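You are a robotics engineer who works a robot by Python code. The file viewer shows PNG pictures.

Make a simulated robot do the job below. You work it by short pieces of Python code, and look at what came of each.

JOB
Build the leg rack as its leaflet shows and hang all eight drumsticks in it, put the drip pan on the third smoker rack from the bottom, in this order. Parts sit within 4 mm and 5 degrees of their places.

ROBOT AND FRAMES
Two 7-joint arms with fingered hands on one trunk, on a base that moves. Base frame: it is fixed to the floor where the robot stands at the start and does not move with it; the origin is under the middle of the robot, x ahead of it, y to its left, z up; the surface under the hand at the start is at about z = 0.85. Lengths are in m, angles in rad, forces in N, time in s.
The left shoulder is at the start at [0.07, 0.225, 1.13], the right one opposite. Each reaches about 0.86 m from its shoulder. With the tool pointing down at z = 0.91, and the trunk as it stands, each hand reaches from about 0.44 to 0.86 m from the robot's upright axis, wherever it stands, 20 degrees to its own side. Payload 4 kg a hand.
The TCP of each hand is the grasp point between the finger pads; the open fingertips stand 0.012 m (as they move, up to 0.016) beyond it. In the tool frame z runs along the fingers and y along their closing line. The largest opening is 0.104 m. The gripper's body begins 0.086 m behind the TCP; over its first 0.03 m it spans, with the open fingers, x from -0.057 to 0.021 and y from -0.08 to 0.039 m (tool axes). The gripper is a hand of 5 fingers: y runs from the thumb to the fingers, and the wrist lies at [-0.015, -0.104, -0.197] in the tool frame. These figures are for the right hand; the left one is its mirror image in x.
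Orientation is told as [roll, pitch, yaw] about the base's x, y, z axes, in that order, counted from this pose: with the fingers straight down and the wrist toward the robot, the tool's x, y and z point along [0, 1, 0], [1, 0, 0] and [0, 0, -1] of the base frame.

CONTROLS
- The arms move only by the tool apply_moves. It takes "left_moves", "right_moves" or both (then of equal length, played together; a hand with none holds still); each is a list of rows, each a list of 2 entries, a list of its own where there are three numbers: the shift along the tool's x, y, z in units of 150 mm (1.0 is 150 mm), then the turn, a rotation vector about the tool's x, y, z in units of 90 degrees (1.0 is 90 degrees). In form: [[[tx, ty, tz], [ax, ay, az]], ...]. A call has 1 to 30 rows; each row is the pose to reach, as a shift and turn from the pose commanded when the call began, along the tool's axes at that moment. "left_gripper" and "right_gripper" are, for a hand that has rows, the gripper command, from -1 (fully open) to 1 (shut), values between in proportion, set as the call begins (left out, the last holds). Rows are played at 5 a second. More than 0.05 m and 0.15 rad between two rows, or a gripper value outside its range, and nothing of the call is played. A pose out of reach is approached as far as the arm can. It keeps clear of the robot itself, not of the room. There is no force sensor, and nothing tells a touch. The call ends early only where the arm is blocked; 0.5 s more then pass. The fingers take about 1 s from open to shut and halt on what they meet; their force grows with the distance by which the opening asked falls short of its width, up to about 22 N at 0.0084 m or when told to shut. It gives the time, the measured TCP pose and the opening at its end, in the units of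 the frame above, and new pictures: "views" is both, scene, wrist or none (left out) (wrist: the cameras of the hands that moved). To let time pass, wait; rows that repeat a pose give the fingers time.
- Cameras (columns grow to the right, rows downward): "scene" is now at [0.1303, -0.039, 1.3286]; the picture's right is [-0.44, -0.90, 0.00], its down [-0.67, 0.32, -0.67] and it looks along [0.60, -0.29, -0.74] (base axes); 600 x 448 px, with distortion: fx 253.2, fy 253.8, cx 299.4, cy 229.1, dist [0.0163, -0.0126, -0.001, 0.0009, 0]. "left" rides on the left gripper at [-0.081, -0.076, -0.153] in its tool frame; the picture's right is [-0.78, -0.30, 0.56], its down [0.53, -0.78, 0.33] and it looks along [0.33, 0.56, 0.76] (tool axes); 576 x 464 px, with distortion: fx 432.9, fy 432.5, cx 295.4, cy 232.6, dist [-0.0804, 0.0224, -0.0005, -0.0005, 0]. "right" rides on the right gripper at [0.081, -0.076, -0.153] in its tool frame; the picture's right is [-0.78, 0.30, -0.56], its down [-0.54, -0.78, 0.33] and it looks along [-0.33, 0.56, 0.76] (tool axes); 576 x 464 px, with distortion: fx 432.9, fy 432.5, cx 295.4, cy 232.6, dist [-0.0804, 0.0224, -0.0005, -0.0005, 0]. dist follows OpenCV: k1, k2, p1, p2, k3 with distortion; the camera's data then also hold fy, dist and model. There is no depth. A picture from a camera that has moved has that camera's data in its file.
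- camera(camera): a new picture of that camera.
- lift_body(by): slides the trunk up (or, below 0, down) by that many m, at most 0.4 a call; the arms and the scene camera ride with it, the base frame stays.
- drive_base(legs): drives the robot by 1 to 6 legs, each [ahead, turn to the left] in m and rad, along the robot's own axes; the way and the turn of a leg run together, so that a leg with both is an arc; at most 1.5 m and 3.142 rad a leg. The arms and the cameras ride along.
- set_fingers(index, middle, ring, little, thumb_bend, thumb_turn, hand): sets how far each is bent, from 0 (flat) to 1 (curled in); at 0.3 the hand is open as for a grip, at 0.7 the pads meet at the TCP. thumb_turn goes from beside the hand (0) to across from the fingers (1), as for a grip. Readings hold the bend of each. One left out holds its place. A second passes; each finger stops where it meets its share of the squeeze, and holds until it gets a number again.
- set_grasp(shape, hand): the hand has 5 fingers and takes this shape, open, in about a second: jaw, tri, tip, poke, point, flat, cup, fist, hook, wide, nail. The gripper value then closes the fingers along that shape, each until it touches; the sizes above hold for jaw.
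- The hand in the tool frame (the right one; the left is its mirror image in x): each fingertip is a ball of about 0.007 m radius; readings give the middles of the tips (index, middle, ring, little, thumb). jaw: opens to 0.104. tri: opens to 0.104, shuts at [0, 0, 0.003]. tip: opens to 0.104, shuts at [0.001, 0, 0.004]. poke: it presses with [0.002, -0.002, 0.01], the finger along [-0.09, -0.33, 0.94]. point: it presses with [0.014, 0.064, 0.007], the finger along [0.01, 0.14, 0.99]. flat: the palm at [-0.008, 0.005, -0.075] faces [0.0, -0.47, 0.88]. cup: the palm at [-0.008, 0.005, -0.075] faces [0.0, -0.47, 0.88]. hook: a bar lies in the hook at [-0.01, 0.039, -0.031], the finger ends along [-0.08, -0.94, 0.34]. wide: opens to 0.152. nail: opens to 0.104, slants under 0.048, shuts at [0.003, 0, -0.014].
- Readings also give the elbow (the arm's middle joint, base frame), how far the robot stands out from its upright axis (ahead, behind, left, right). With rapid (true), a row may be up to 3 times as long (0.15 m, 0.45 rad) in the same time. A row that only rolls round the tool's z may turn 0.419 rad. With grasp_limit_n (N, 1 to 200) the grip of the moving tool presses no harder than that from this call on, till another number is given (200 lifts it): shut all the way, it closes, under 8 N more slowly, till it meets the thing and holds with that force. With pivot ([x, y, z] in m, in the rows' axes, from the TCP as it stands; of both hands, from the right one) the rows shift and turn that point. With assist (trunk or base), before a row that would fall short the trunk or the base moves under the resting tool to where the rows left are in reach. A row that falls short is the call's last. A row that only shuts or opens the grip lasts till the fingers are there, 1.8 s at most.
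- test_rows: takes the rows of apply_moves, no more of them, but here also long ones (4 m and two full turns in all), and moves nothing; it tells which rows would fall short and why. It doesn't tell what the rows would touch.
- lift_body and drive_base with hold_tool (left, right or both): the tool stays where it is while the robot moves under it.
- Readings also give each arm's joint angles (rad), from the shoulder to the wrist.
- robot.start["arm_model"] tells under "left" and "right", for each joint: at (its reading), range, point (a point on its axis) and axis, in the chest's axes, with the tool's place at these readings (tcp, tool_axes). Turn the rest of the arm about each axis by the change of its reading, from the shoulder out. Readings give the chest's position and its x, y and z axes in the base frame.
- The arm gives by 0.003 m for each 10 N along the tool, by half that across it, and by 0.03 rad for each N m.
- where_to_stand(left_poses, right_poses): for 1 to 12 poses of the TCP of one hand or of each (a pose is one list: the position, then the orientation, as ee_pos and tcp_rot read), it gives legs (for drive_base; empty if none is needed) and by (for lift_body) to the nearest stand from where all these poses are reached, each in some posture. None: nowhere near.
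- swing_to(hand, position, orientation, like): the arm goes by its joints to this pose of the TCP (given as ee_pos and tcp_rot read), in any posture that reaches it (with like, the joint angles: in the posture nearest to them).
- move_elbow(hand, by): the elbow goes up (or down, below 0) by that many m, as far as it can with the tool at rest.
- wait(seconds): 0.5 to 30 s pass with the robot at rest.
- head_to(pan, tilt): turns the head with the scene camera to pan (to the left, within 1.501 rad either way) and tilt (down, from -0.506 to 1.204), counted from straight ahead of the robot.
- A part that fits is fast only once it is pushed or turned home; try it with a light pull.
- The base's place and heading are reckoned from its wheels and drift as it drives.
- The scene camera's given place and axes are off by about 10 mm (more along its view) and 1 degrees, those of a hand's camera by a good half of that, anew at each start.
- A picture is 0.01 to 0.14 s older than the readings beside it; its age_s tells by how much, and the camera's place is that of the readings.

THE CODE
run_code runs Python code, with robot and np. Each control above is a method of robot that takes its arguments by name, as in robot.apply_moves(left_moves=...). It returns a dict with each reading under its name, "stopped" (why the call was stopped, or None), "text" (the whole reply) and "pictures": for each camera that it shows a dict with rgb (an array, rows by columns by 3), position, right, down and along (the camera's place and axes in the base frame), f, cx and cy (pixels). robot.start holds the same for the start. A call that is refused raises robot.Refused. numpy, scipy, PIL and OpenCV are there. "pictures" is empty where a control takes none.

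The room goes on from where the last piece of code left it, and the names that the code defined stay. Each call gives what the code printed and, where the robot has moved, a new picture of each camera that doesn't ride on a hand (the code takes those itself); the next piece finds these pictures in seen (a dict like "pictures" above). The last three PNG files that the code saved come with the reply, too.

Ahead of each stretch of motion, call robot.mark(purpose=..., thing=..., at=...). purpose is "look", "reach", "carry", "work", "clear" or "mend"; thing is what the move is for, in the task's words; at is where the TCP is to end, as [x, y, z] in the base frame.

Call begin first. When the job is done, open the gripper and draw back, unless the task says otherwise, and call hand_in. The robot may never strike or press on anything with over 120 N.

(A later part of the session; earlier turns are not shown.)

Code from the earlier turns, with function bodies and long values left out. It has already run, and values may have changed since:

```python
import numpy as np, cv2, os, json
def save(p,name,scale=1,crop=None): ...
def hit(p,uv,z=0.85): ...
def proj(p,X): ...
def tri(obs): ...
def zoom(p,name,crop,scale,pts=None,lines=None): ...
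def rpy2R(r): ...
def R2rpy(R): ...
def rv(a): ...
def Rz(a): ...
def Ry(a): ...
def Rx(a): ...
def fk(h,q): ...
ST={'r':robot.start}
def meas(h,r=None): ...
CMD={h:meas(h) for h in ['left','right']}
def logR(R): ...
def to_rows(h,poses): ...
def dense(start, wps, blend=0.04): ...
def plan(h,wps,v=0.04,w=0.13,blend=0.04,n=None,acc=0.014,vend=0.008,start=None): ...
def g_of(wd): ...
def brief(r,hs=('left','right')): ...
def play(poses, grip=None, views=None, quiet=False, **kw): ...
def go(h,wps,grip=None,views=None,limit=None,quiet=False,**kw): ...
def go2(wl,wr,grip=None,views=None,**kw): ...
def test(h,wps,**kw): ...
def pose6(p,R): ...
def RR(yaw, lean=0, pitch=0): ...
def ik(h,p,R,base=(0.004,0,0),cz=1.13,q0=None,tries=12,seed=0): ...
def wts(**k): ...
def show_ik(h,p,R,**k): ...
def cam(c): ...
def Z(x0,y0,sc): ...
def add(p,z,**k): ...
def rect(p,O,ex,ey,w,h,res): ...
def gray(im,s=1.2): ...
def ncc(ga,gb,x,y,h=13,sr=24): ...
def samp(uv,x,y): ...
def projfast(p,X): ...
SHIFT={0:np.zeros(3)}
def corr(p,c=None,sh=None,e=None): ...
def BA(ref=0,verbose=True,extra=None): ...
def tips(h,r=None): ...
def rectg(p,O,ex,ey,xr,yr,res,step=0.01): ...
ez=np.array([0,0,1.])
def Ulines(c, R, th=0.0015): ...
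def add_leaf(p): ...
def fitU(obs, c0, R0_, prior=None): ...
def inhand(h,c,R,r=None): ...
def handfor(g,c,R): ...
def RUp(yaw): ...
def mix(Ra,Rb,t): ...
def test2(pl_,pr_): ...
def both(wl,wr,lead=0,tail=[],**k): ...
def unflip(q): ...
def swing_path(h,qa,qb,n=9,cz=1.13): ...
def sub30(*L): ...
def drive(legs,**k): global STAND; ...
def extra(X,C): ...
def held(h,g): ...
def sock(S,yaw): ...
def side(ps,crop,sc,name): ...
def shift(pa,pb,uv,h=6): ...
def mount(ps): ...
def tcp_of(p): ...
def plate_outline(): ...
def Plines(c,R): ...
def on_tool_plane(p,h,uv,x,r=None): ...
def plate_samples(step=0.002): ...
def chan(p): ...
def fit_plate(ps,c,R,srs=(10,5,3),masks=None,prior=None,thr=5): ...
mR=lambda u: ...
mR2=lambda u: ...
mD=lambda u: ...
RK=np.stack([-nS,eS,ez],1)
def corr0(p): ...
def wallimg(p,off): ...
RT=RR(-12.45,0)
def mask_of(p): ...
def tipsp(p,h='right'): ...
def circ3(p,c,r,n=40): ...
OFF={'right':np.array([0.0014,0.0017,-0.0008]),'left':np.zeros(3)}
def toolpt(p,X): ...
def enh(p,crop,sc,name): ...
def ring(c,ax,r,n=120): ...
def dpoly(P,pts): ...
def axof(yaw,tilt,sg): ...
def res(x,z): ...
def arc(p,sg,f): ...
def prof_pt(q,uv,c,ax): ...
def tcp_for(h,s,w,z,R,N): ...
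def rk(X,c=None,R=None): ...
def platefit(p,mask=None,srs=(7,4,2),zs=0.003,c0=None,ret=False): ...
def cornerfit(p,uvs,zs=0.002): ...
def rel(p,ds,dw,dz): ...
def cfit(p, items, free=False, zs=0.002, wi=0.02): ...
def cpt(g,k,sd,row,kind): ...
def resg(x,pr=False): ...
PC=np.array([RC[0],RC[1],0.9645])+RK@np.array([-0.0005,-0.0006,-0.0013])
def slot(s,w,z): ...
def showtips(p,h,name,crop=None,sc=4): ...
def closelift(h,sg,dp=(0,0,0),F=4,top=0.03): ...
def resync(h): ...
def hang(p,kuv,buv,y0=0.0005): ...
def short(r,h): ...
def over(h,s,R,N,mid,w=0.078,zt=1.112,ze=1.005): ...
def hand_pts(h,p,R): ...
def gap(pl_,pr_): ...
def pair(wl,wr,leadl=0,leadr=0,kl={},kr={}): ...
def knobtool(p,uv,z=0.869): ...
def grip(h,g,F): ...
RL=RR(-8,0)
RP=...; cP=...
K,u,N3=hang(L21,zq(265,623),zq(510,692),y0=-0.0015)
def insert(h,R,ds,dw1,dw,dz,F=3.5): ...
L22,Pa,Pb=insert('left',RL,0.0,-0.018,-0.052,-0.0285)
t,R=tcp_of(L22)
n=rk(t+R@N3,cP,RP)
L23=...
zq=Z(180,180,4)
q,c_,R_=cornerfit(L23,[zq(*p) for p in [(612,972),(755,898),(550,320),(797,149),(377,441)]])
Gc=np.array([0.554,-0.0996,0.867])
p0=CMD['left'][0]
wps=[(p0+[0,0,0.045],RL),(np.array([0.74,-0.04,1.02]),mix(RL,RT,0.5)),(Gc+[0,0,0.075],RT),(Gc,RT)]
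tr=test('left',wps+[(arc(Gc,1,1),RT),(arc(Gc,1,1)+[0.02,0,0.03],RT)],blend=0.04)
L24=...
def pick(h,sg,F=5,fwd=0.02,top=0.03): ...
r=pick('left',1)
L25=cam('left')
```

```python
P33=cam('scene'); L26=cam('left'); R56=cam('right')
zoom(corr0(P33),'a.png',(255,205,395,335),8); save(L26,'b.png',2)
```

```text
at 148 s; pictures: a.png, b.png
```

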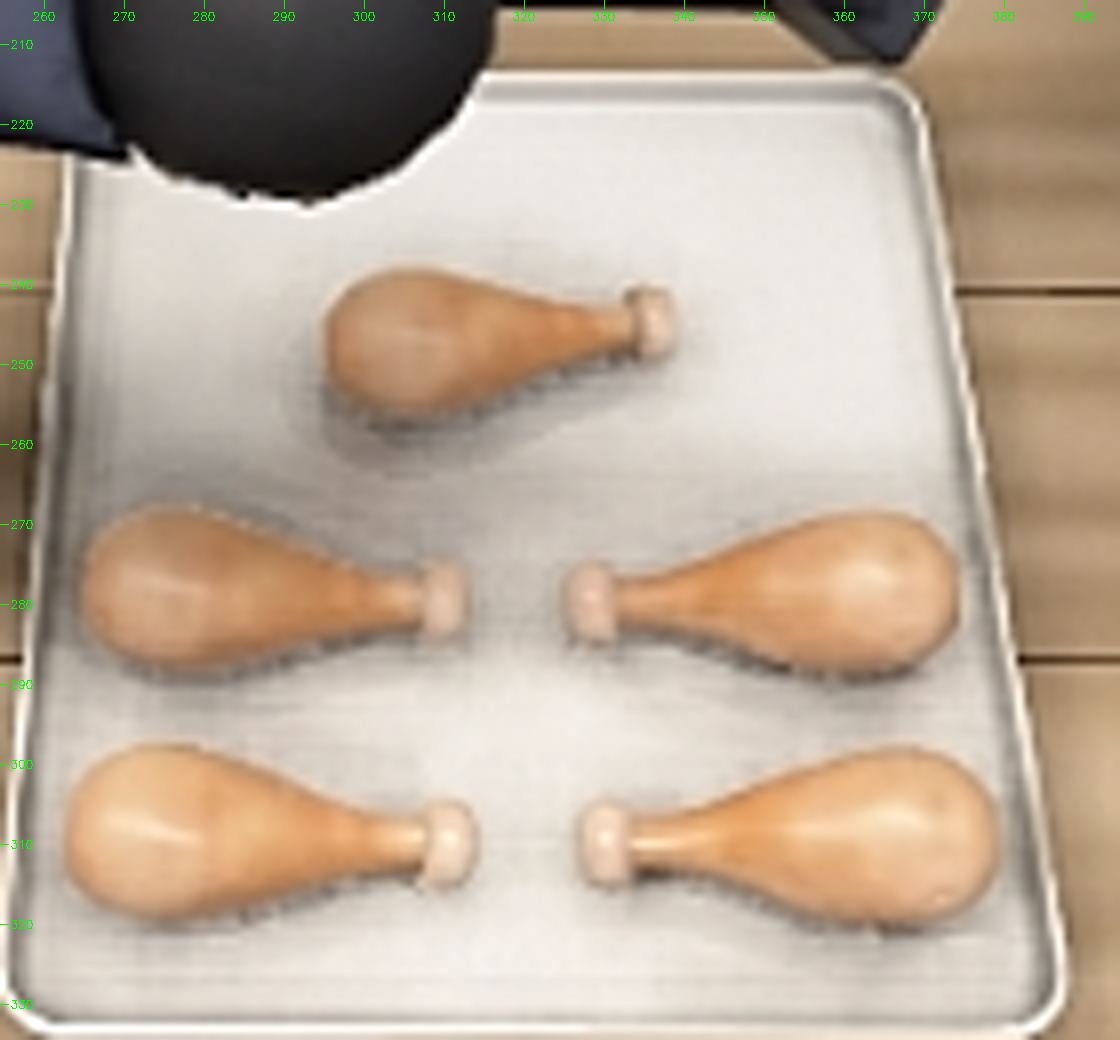

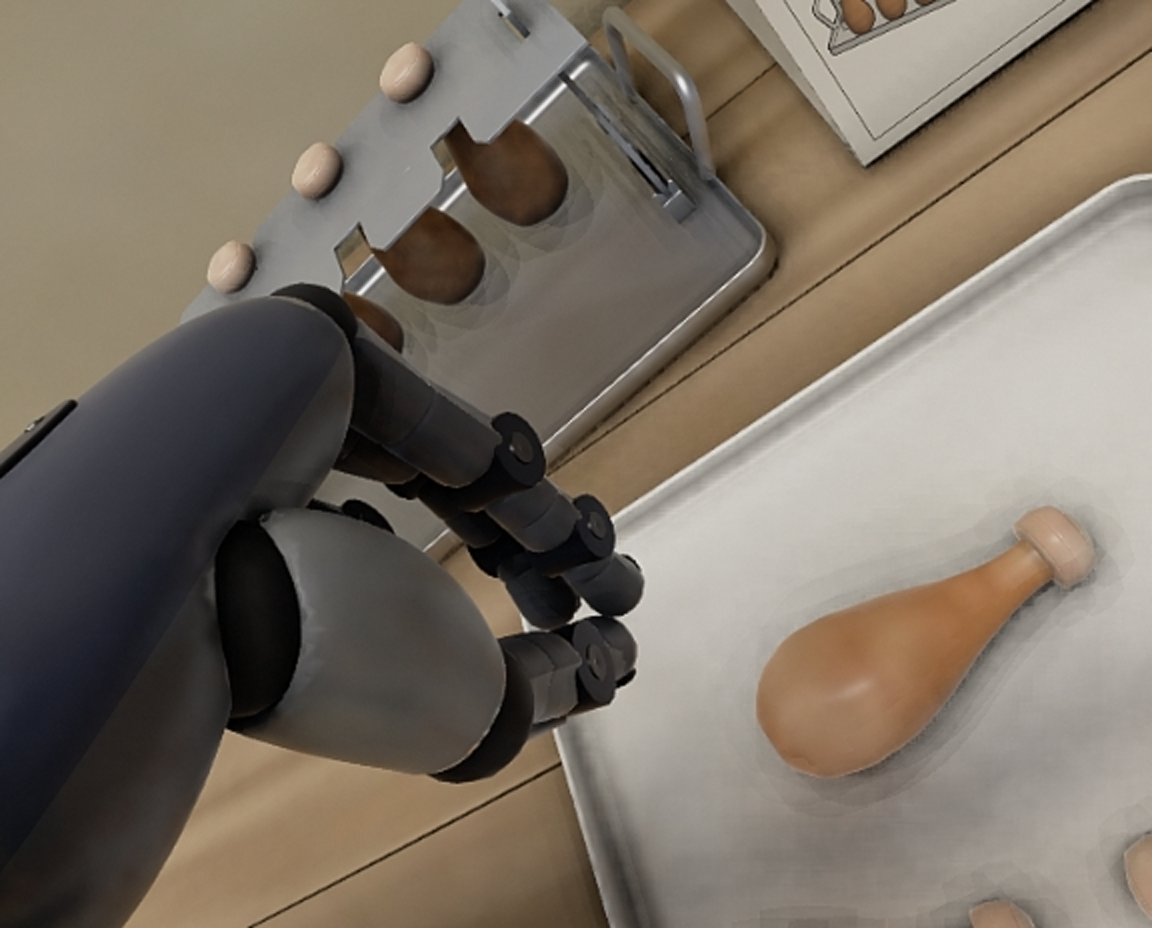

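```python
z2=Z(0,0,2); z8=Z(255,205,8)
Ka=hit(corr0(L26),z2(1054,547),0.869); Kb=hit(corr0(P33),z8(652,321),0.869); print(Ka,Kb,tri([(corr0(L26),z2(1054,547)),(corr0(P33),z8(652,321))]))
Ba=hit(corr0(L26),z2(843,692),0.878); Bb=hit(corr0(P33),z8(402,342),0.878); print(Ba,Bb)
for k,b in ((Ka,Ba),(Kb,Bb)): v=b-k; print(np.degrees(np.arctan2(-v[0],v[1])),np.linalg.norm(v))
for nm,uv in (('L3',(441,602)),('R3',(592,604)),('L4',(450,845)),('R4',(604,845))): print(nm,hit(corr0(P33),z8(*uv),0.869))
RD=RR(-7,0)
Gm=Ka+RD@np.array([0.0028,0,0]); Gm[2]=0.868; Gc=Gm-np.array([0.0,0.0012,0.001])
wps=[(Gc+[0,0.01,0.07],RD),(Gc,RD)]
test('left',wps+[(arc(Gc,1,1),RD),(arc(Gc,1,1)+[0.02,0,0.03],RD)],blend=0.04)
show_ik('left',Gc,RD,base=(0.172,0,0),cz=1.283,q0=ST['r']['left_joint angles'],tries=1)
print(np.linalg.norm(hand_pts('left',Gc+[0,0,0.1],RD)[:,None]-hand_pts('right',*CMD['right'])[None],axis=2).min())
```

```text
[ 0.5623 -0.1696  0.869 ] [ 0.5631 -0.1699  0.869 ] (array([ 0.5616, -0.1692,  0.8721]), [array([-0.3, -0. ]), array([0., 0.])])
[ 0.5682 -0.0899  0.878 ] [ 0.569  -0.0862  0.878 ]
-4.2421020600159896 0.08041135253839508
-3.9965560780873153 0.08439726154153623
L3 [ 0.4841 -0.0791  0.869 ]
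R3 [ 0.4736 -0.1242  0.869 ]
L4 [ 0.4129 -0.0646  0.869 ]
R4 [ 0.4034 -0.108   0.869 ]
left 10 rows: every row is in reach
left fingertips at the last pose, as now bent (base frame): [[0.59, -0.154, 0.999], [0.597, -0.138, 0.999], [0.584, -0.12, 1.058], [0.584, -0.109, 1.065], [0.58, -0.145, 1.0]]
left [ 0.5627 -0.168   0.867 ] 1
    [ 1.18 -0.18 -1.94  1.58  0.54 -1.47  1.89] [0.54 0.15 1.15]
0.10235349756951743
at 148 s; pictures: scene
```

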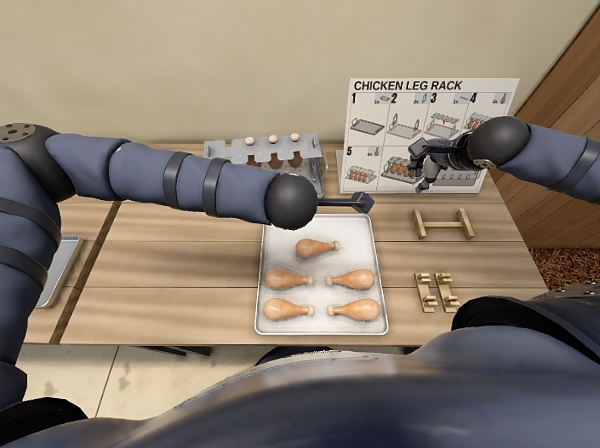

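```python
RD=RR(-4.5,0)
Gm=Ka+RD@np.array([0.0028,0,0]); Gm[2]=0.868; Gc=Gm-np.array([0.0,0.0012,0.0012])
robot.mark(purpose='mend',thing='drumstick',at=[float(x) for x in Gm])
r=go('left',[(Gc+[0,0.008,0.055],RD),(Gc,RD)],v=0.03,blend=0.04,grip=g_of(0.037),limit=9)
L27=cam('left'); showtips(L27,'left','a.png'); print(r['left_fingertips'],short(r,0))
```

```text
t 150.4 stopped None chest [0.1719, -0.0009, 1.2857] base [0.1735, -0.0026, -0.003]
  left [ 0.5648 -0.1664  0.8691] err mm [2.3 1.6 2.3] deg [0.1 0.  0.1] w 0.035 q [0.892, -0.117, -1.669, 1.573, 0.255, -1.616, 1.634] elbow [0.4927, 0.1658, 1.0815]
[[-0.0089, 0.0248, 0.004], [0.009, 0.0262, 0.0037], [0.0252, -0.0061, -0.0553], [0.0364, -0.0095, -0.0623], [0.0, -0.0269, 0.0024]] False
at 150 s; pictures: scene, a.png
```

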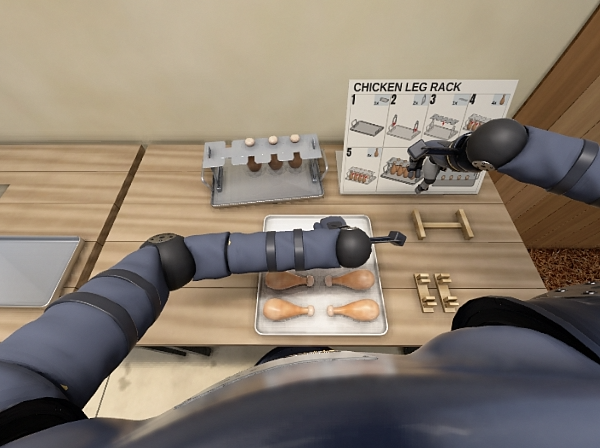

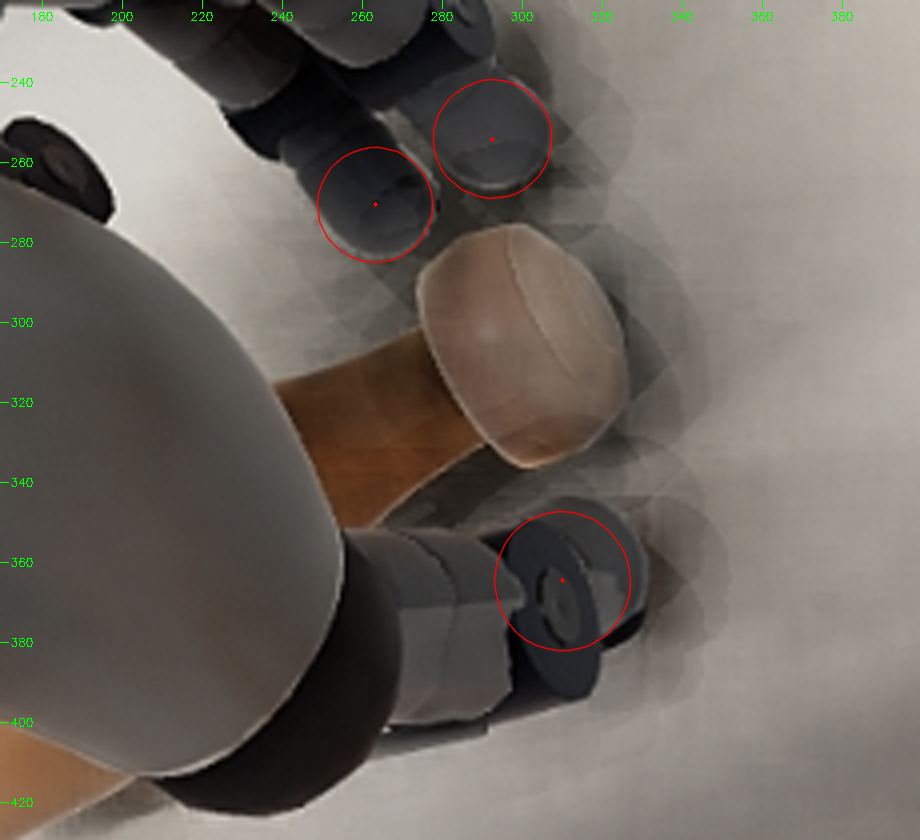

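```python
k=knobtool(L27,Z(170,220,4)(523,346))
p1=CMD['left'][0]+RD@np.array([-0.0022,-0.0018,0.0013])
r=play({'left':[(p1,RD)]},{'left':1.0},grasp_limit_n=5,quiet=True); print(r['left_gripper_width'])
r=grip('left',1.0,5)
L28=cam('left'); showtips(L28,'left','a.png',(210,225,380,400),6)
```

```text
knob [ 0.5606 -0.1719  0.869 ] tool [-5.8 -2.6  0.1] tcp [ 0.5637 -0.1663  0.8691]
0.0215
t 151.8 w 0.018 [[-0.0087, 0.0151, 0.0041], [0.0089, 0.0134, 0.0037], [-0.0007, -0.0194, 0.0029]]
at 152 s; pictures: scene, a.png
```

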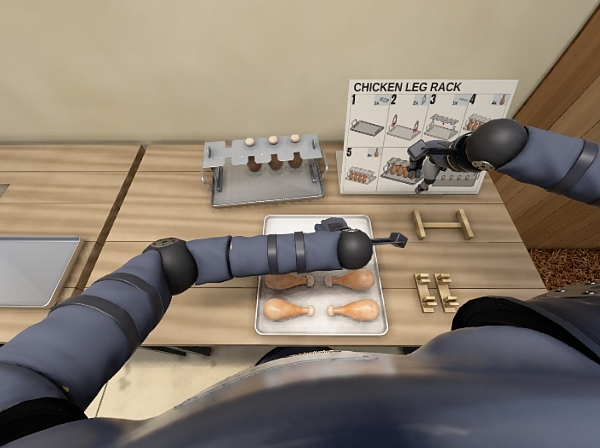

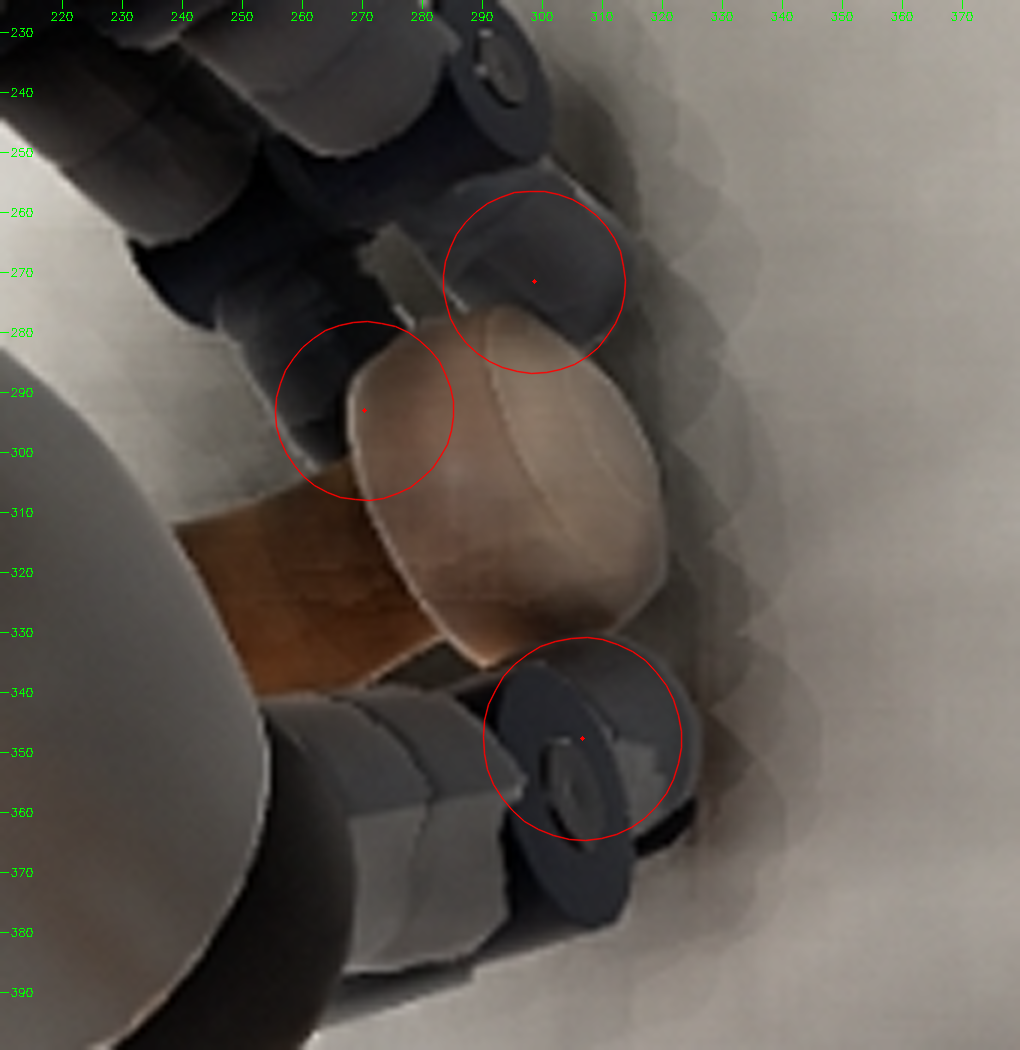

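```python
def arcR(p,R,sg,f): return p+ez*0.105*f+sg*R[:,0]*0.02*f*f
def lift(h,sg,fwd=0.02,top=0.03,v=0.015):
    p1,R=CMD[h]
    return go(h,[(arcR(p1,R,sg,f),R) for f in (0.25,0.5,0.75,1.0)]+[(arcR(p1,R,sg,1)+[fwd,0,top],R)],v=v,vend=0.015)
robot.mark(purpose='carry',thing='drumstick',at=[float(x) for x in slot(-0.096,0.025,0.976)])
r=lift('left',1,fwd=0.01,top=0.02,v=0.013)
L29=cam('left'); print(r['left_fingertips'],short(r,0))
showtips(L29,'left','a.png',(200,220,420,400),5)
```

```text
t 154.2 stopped None chest [0.1722, -0.0007, 1.2858] base [0.1735, -0.0026, -0.003]
  left [ 0.5752 -0.1485  0.9924] err mm [3.  1.6 1.9] deg [0.  0.1 0.2] w 0.0127 q [1.145, -0.087, -1.546, 1.801, 0.517, -1.815, 1.644] elbow [0.54, 0.1736, 1.1512]
[[-0.0087, 0.0121, 0.0043], [0.0078, 0.0131, 0.0043], [0.0247, -0.0051, -0.0638], [0.037, -0.006, -0.0692], [-0.0008, -0.0172, 0.0033]] False
at 154 s; pictures: scene, a.png
```

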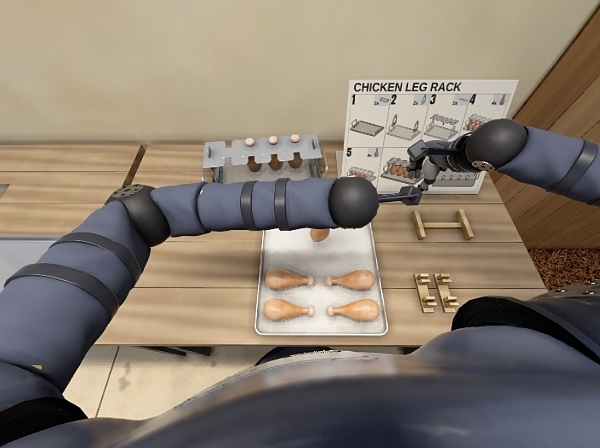

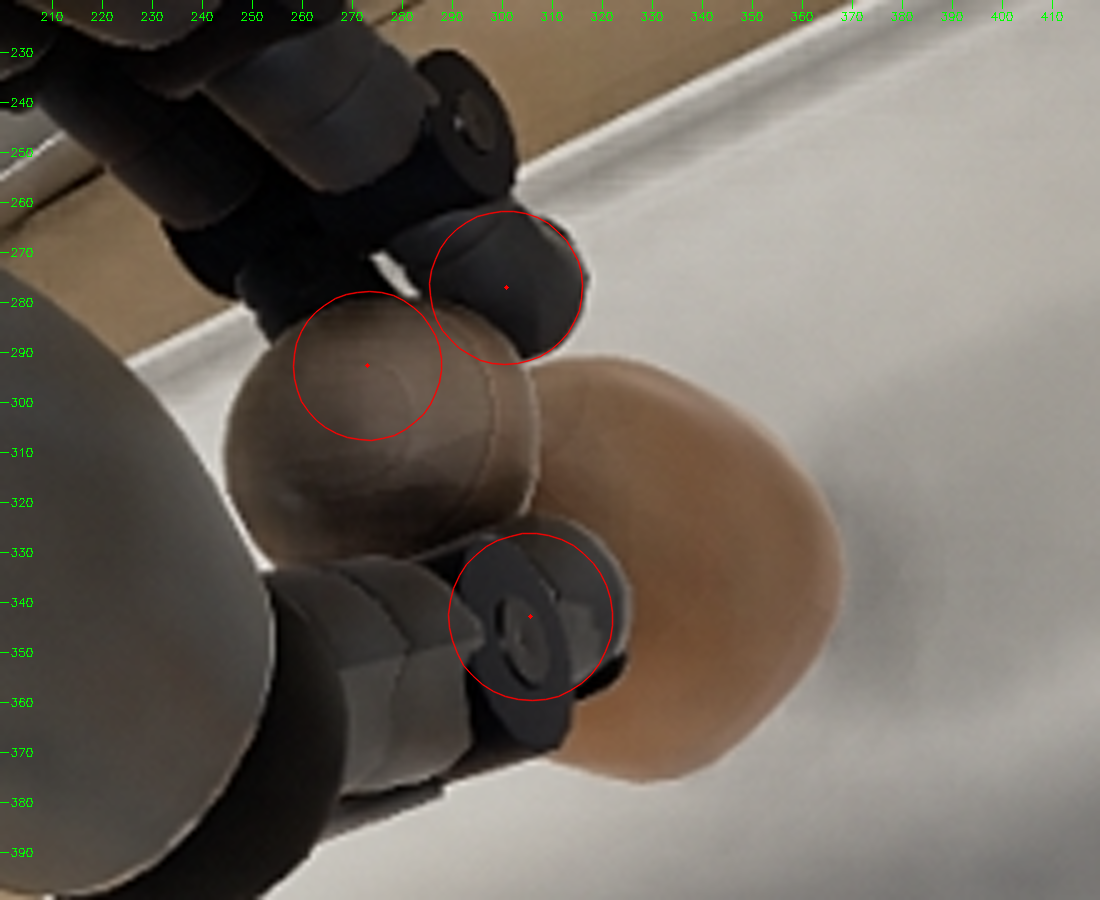

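```python
z5=Z(200,220,5)
K,u,N4=hang(L29,z5(382,445),z5(622,568),y0=-0.002)
s0=-0.096; p0=CMD['left'][0]; OFF['left']=np.array([0.0013,0.003,0.001])
for yw,ln in ((-30,0),(-20,0),(-35,0)):
    RL=RR(yw,ln); print(yw,rk(RL@u*0.076,0*PC))
    wps=over('left',s0,RL,N4*[1,1,0],[(p0+[0.035,0.025,0.04],RD),(np.array([0.71,-0.05,1.10]),mix(RD,RL,0.5))],w=0.08,zt=1.108)
    test('left',wps+[(tcp_for('left',s0,0.06,0.976,RL,N4*[1,1,0]),RL),(tcp_for('left',s0,0.028,0.976,RL,N4*[1,1,0]),RL)],v=0.03,blend=0.04)
```

```text
knob [ 1.1 -2.  -8.6] body [18.8  7.3 64.7] tilt x,y [13.6  7.2] neck [ 6.3  0.7 12.7]
-30 [-12.3  15.8 -73.3]
left 23 rows: every row is in reach
left fingertips at the last pose, as now bent (base frame): [[0.897, 0.048, 0.973], [0.907, 0.062, 0.973], [0.9, 0.085, 1.041], [0.905, 0.096, 1.046], [0.877, 0.069, 0.974]]
-20 [-14.8  13.4 -73.3]
left 23 rows: every row is in reach
left fingertips at the last pose, as now bent (base frame): [[0.9, 0.048, 0.973], [0.908, 0.064, 0.973], [0.896, 0.086, 1.041], [0.9, 0.098, 1.046], [0.876, 0.066, 0.974]]
-35 [-10.8  16.8 -73.3]
left 23 rows: every row is in reach
left fingertips at the last pose, as now bent (base frame): [[0.895, 0.048, 0.973], [0.907, 0.061, 0.973], [0.902, 0.085, 1.041], [0.908, 0.095, 1.046], [0.877, 0.07, 0.974]]
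at 154 s; pictures: scene
```

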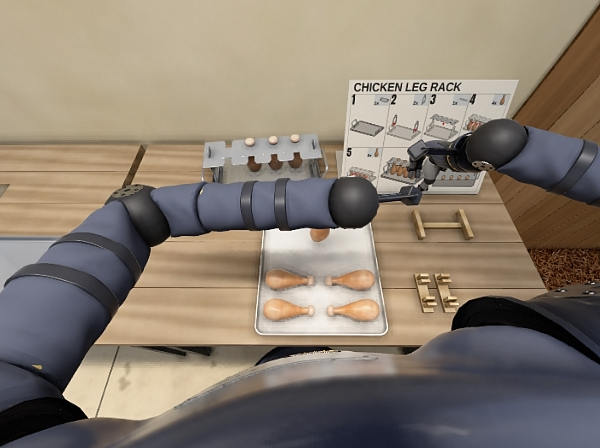

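```python
r=go('left',wps,v=0.03,blend=0.04,limit=3)
L30=cam('left'); P34=cam('scene'); print(r['left_fingertips'],short(r,'left'))
zoom(corr0(L30),'a.png',(196,100,576,464),3,lines=Plines(PC,RK))
zoom(corr0(P34),'b.png',(190,90,340,220),6)
```

```text
t 158.8 stopped None chest [0.1723, -0.0015, 1.2878] base [0.1735, -0.0026, -0.003]
  left [0.9437 0.0563 1.0052] err mm [1.8 2.3 1.2] deg [-0.3 -0.1  0.2] w 0.0153 q [1.354, 0.002, -1.084, 0.354, 1.271, -0.913, -0.379] elbow [0.5648, 0.2063, 1.2264]
[[-0.0077, 0.0095, 0.0031], [0.0091, 0.0129, 0.0043], [0.0258, -0.0061, -0.0613], [0.0362, -0.0074, -0.0673], [0.0005, -0.0182, 0.0029]] False
at 159 s; pictures: scene, a.png, b.png
```

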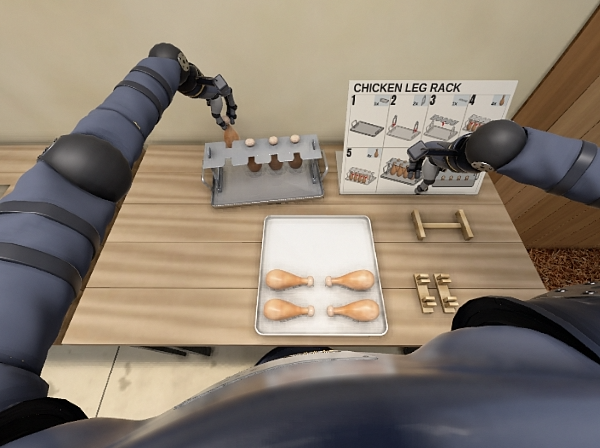

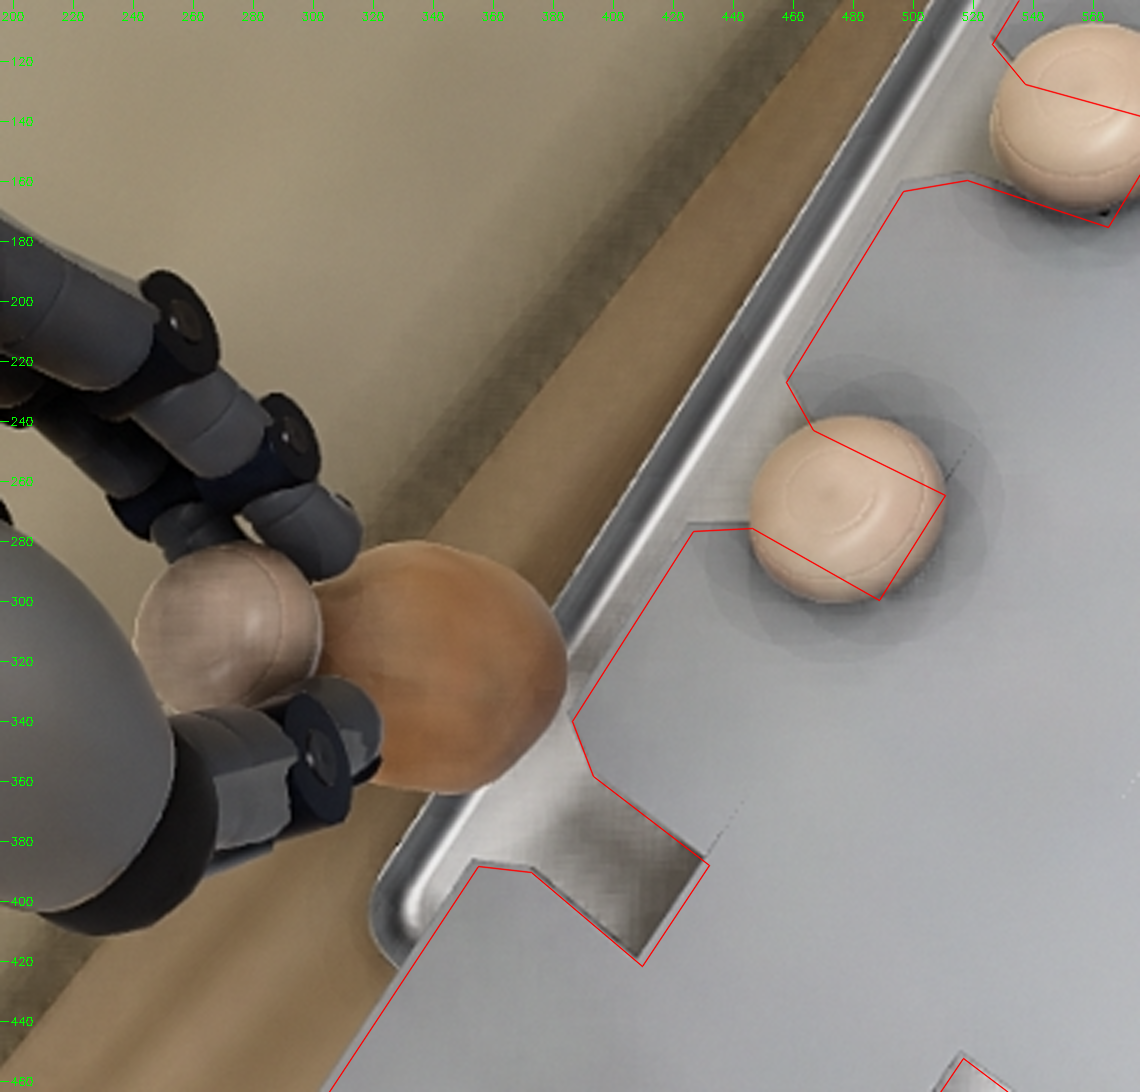

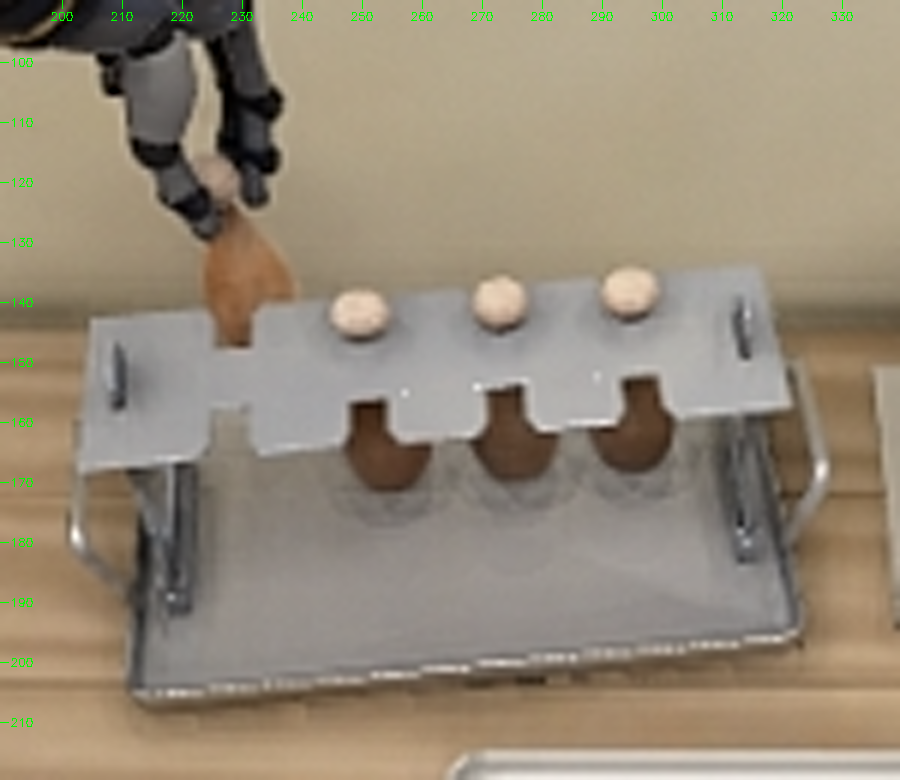

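```python
zq=Z(196,100,3)
q,cP,RP=cornerfit(L30,[zq(*p) for p in [(475,859),(529,866),(639,960),(706,858),(569,714),(690,523),(785,372),(901,180),(961,1051)]])
K,u,N4=hang(L30,zq(228,632),zq(440,667),y0=-0.003)
t,R=tcp_of(L30); print('tcp',rk(t,cP,RP),'tips',[rk(x,cP,RP) for x in tipsp(L30,'left')[[0,1,4]]],'neck',rk(t+R@N4,cP,RP),'knob',rk(t+R@K,cP,RP))
print('third knob',rk(hit(q,zq(848,509),cP[2]+0.0065),cP,RP))
X,e=tri([(q,zq(228,632)),(corr0(P34),Z(190,90,6)(213,180))]); print('knob',rk(X,cP,RP),toolpt(L30,X),e)
X,e=tri([(q,zq(440,667)),(corr0(P34),Z(190,90,6)(248,283))]); print('body',rk(X,cP,RP),toolpt(L30,X),e)
```

```text
shift [0.8 0.4 1.6] yaw 0.01 rms 0.23
knob [  1.9  -3.  -11.1] body [ 5.2  7.4 64.1] tilt x,y [2.6 7.9] neck [ 2.9  0.3 12.7]
tcp [-91.6  77.3  42.1] tips [array([-80.2,  81.7,  39.1]), array([-93.1,  93. ,  37.8]), array([-100.9,   61.7,   39.2])] neck [-93.9  79.   29.4] knob [-94.7  75.5  53.2]
third knob [-33.3  27.8   6.5]
knob [-95.6  78.5  49.5] [ 0.0041 -0.0009 -0.0074] [array([ 0.1, -0.2]), array([-0., -0.])]
body [-91.7  79.6 -10.2] [0.0015 0.0018 0.0523] [array([-1.2,  2.3]), array([ 0.5, -0. ])]
at 159 s; pictures: none, as the robot has not moved
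```

```python
L31,Pa,Pb=insert('left',RL,-0.0012,-0.016,-0.0505,-0.0295,F=3)
t,R=tcp_of(L31); n=rk(t+R@N4,cP,RP); print('neck',n,'tcp',rk(t,cP,RP))
zoom(corr0(L31),'a.png',(180,180,460,464),4,lines=Plines(cP,RP))
zoom(corr0(Pb),'b.png',(190,90,340,220),6,lines=Plines(PC,RK))
```

```text
t 161.4 stopped None chest [0.1725, -0.0001, 1.2859] base [0.1735, -0.0026, -0.003]
  left [0.893  0.0626 0.9749] err mm [1.3 2.6 0.4] deg [-0.3 -0.1  0.2] w 0.0153 q [1.222, 0.272, -1.213, 0.929, 1.159, -0.918, -0.014] elbow [0.5491, 0.2949, 1.1814]
[[-0.0077, 0.0095, 0.0031], [0.0091, 0.0129, 0.0043], [0.0005, -0.0182, 0.0029]] False
neck [-96.5  27.2  -1.7] tcp [-94.2  25.4  11. ]
at 161 s; pictures: scene, a.png, b.png
```

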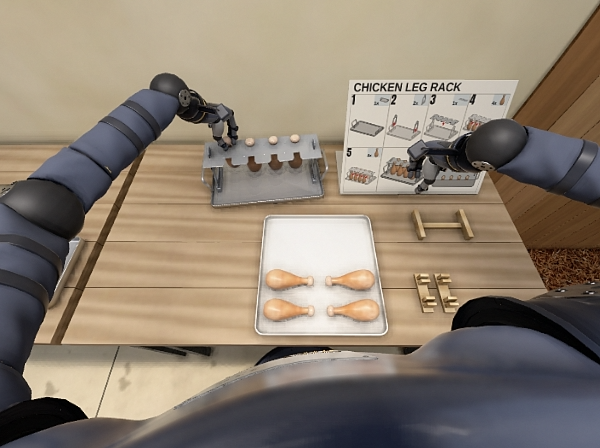

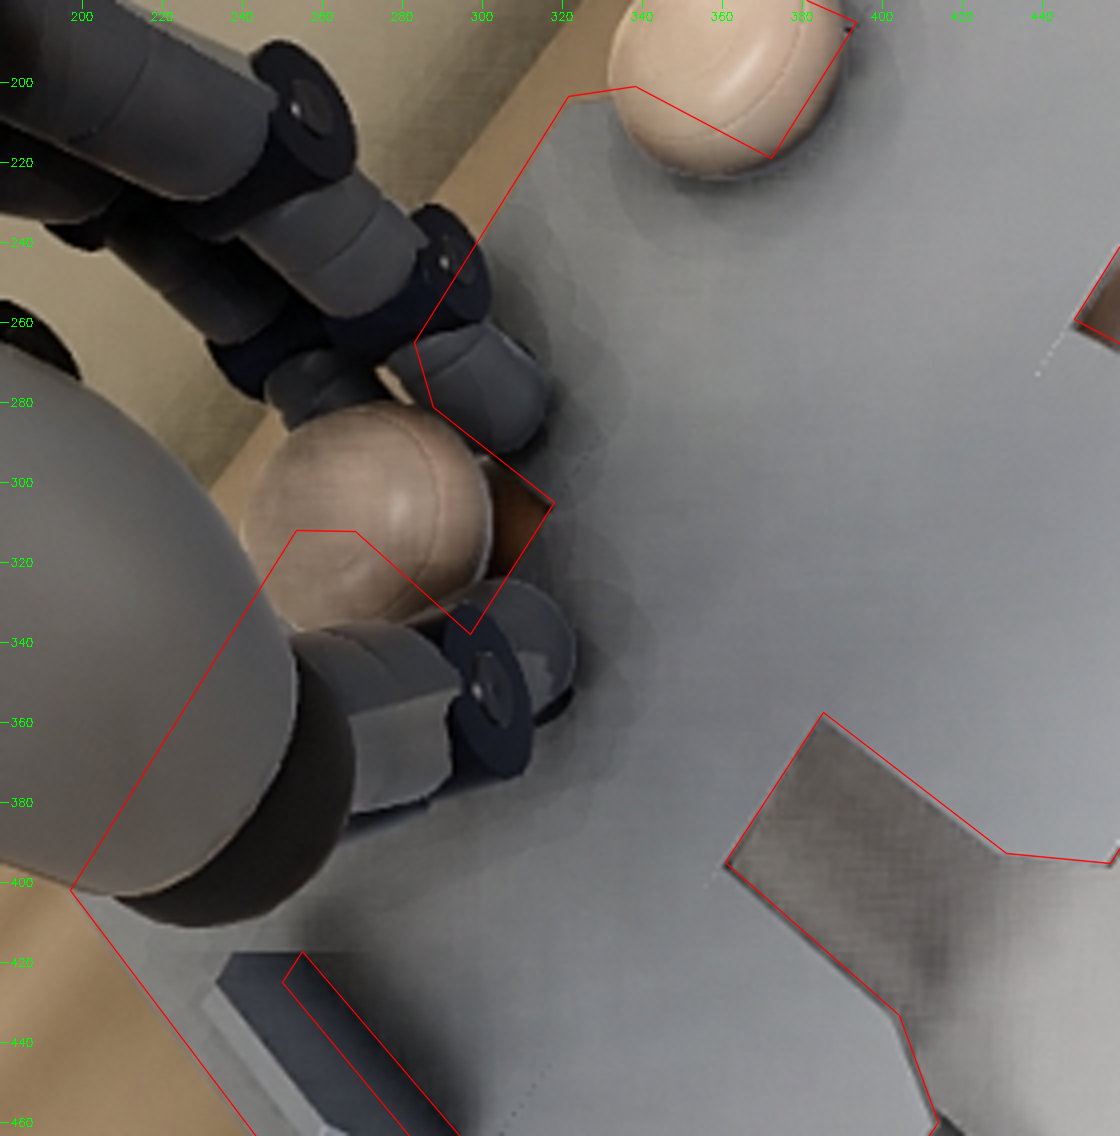

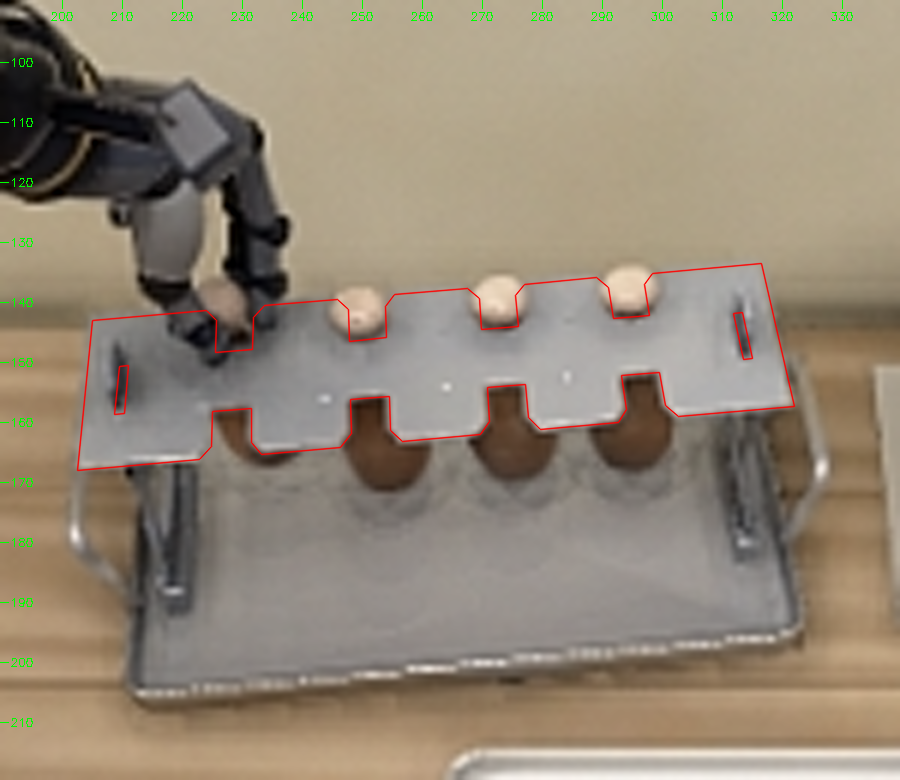

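```python
robot.mark(purpose='clear',thing='drumstick',at=[float(x) for x in CMD['left'][0]+[0,0,0.045]])
r=grip('left',g_of(0.034),5); L32=cam('left')
zoom(corr0(L32),'a.png',(180,180,460,464),4,lines=Plines(cP,RP))
```

```text
t 163.6 w 0.035 [[-0.0079, 0.0235, 0.0039], [0.0086, 0.0245, 0.0041], [-0.0004, -0.0248, 0.003]]
at 164 s; pictures: scene, a.png
```

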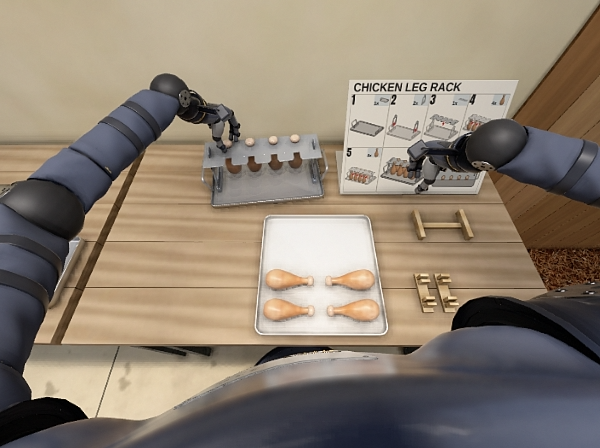

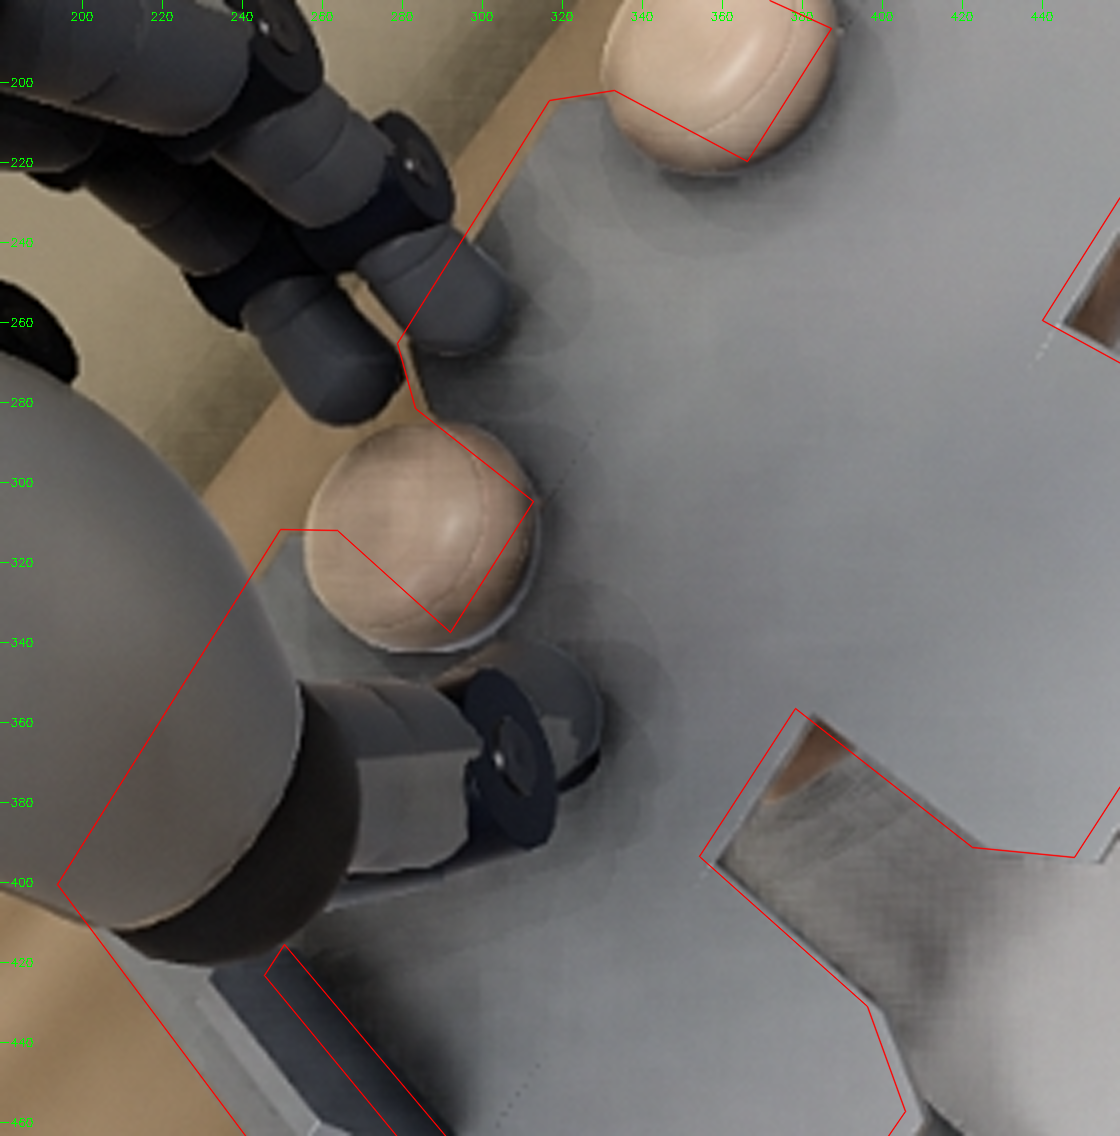

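```python
zq=Z(180,180,4)
q,c_,R_=cornerfit(L32,[zq(*p) for p in [(814,715),(716,863),(1062,325),(884,1016),(997,853),(1102,864),(560,101),(287,533)]])
print(rk(hit(q,zq(422,538),c_[2]+0.0065),c_,R_))
KK={'L3':np.array([0.4832,-0.0795,0.868]),'L4':np.array([0.412,-0.065,0.868]),'R3':np.array([0.473,-0.1248,0.868]),'R4':np.array([0.4025,-0.1085,0.868])}
def vt(h,wps,b,**k):
    ps=plan(h,[(p+[b,0,0],R) for p,R in wps],v=0.06,w=0.2); n=len(ps)
    if n>30: ps=[ps[i] for i in np.round(np.linspace(0,n-1,30)).astype(int)]
    t=robot.test_rows(**{h+'_moves':to_rows(h,ps)})['text'].split('\n')[0]; print(h,b,n,t)
for b in (0.09,0.11):
    for nm,s in (('L3',-0.032),('L4',-0.096),('R3',0.032),('R4',0.096)):
        h='left' if nm[0]=='L' else 'right'; sg=1 if h=='left' else -1; K=KK[nm]
        w_=[(np.array([0.62-b,K[1],1.02]),RT),(K+[0,0,0.07],RT),(K,RT),(arcR(K,RT,sg,0.5),RT),(arcR(K,RT,sg,1),RT),(arcR(K,RT,sg,1)+[0.03,0,0.025],RT),(slot(s,-0.085,1.005),RR(-5.4)),(slot(s,-0.026,0.976),RR(-5.4))]
        print(nm,end=' '); vt(h,w_,b)
```

```text
shift [ 1.5 -1.7  2.1] yaw 0.1 rms 0.47
[-97.7  27.5   6.5]
L3 left 0.09 20 every row is in reach
L4 left 0.09 23 every row is in reach
R3 right 0.09 20 every row is in reach
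R4 right 0.09 22 right hand would fall short: row 11, 12 (row 11: joint 4, 6 at its end (1 is at the shoulder); short by 0.03 m and 0.0 rad; another posture of the arm reaches the last pose; with assist the robot looks for a place from which the rows are in reach)
L3 left 0.11 20 every row is in reach
L4 left 0.11 22 every row is in reach
R3 right 0.11 20 every row is in reach
R4 right 0.11 21 every row is in reach
at 164 s; pictures: scene
```

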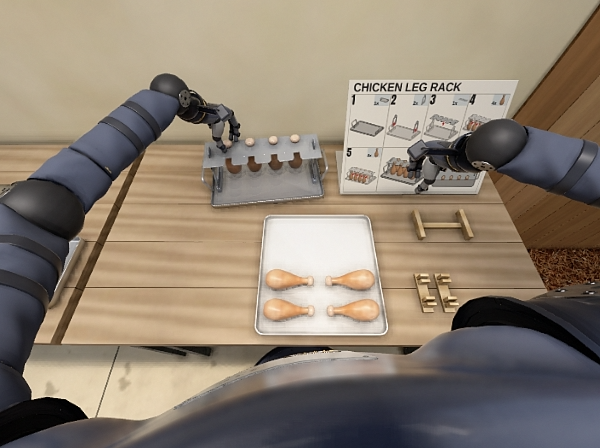

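```python
p0=CMD['left'][0]
r=go('left',[(p0+[0,0,0.04],RL),(p0+[-0.05,0,0.06],RR(-28))],v=0.035,blend=0.025,vend=0.02)
P35=cam('scene')
robot.mark(purpose='reach',thing='drumstick',at=[0.483,-0.079,0.868])
r=drive([[-0.11,0.0]])
P36=cam('scene'); L33=cam('left'); R57=cam('right')
zoom(corr0(P36),'a.png',(190,100,400,300),5,lines=Plines(PC,RK),pts=np.array(list(KK.values())))
zoom(corr0(L33),'b.png',(0,0,576,464),2,lines=Plines(PC,RK))
print(SHIFT)
```

```text
t 165.0 stopped None chest [0.1732, -0.0002, 1.2852] base [0.1735, -0.0026, -0.003]
  left [0.843  0.0627 1.0351] err mm [1.3 2.7 0.6] deg [0.1 0.1 0.2] w 0.035 q [1.274, 0.429, -1.248, 1.339, 1.019, -1.091, 0.407] elbow [0.5367, 0.3434, 1.203]
t 166.8 stopped None chest [0.0659, -0.0005, 1.2863] base [0.0636, 0.0004, -0.008]
  left [0.7359 0.0582 1.035 ] err mm [ 3.8 -1.4  0.5] deg [0.  0.1 0. ] w 0.035 q [1.274, 0.429, -1.248, 1.34, 1.019, -1.093, 0.407] elbow [0.433, 0.3446, 1.2013]
  right [ 0.5126 -0.3704  1.0078] err mm [ 4.3 -1.2 -2.2] deg [-0.1  0.   0. ] w 0.0326 q [0.3, 1.44, -0.522, 2.241, 0.763, -1.136, 1.105] elbow [0.1638, -0.556, 1.2394]
[]
{0: array([-0.0016,  0.0015, -0.0018]), 1: array([0., 0., 0.])}
at 167 s; pictures: scene, a.png, b.png
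```

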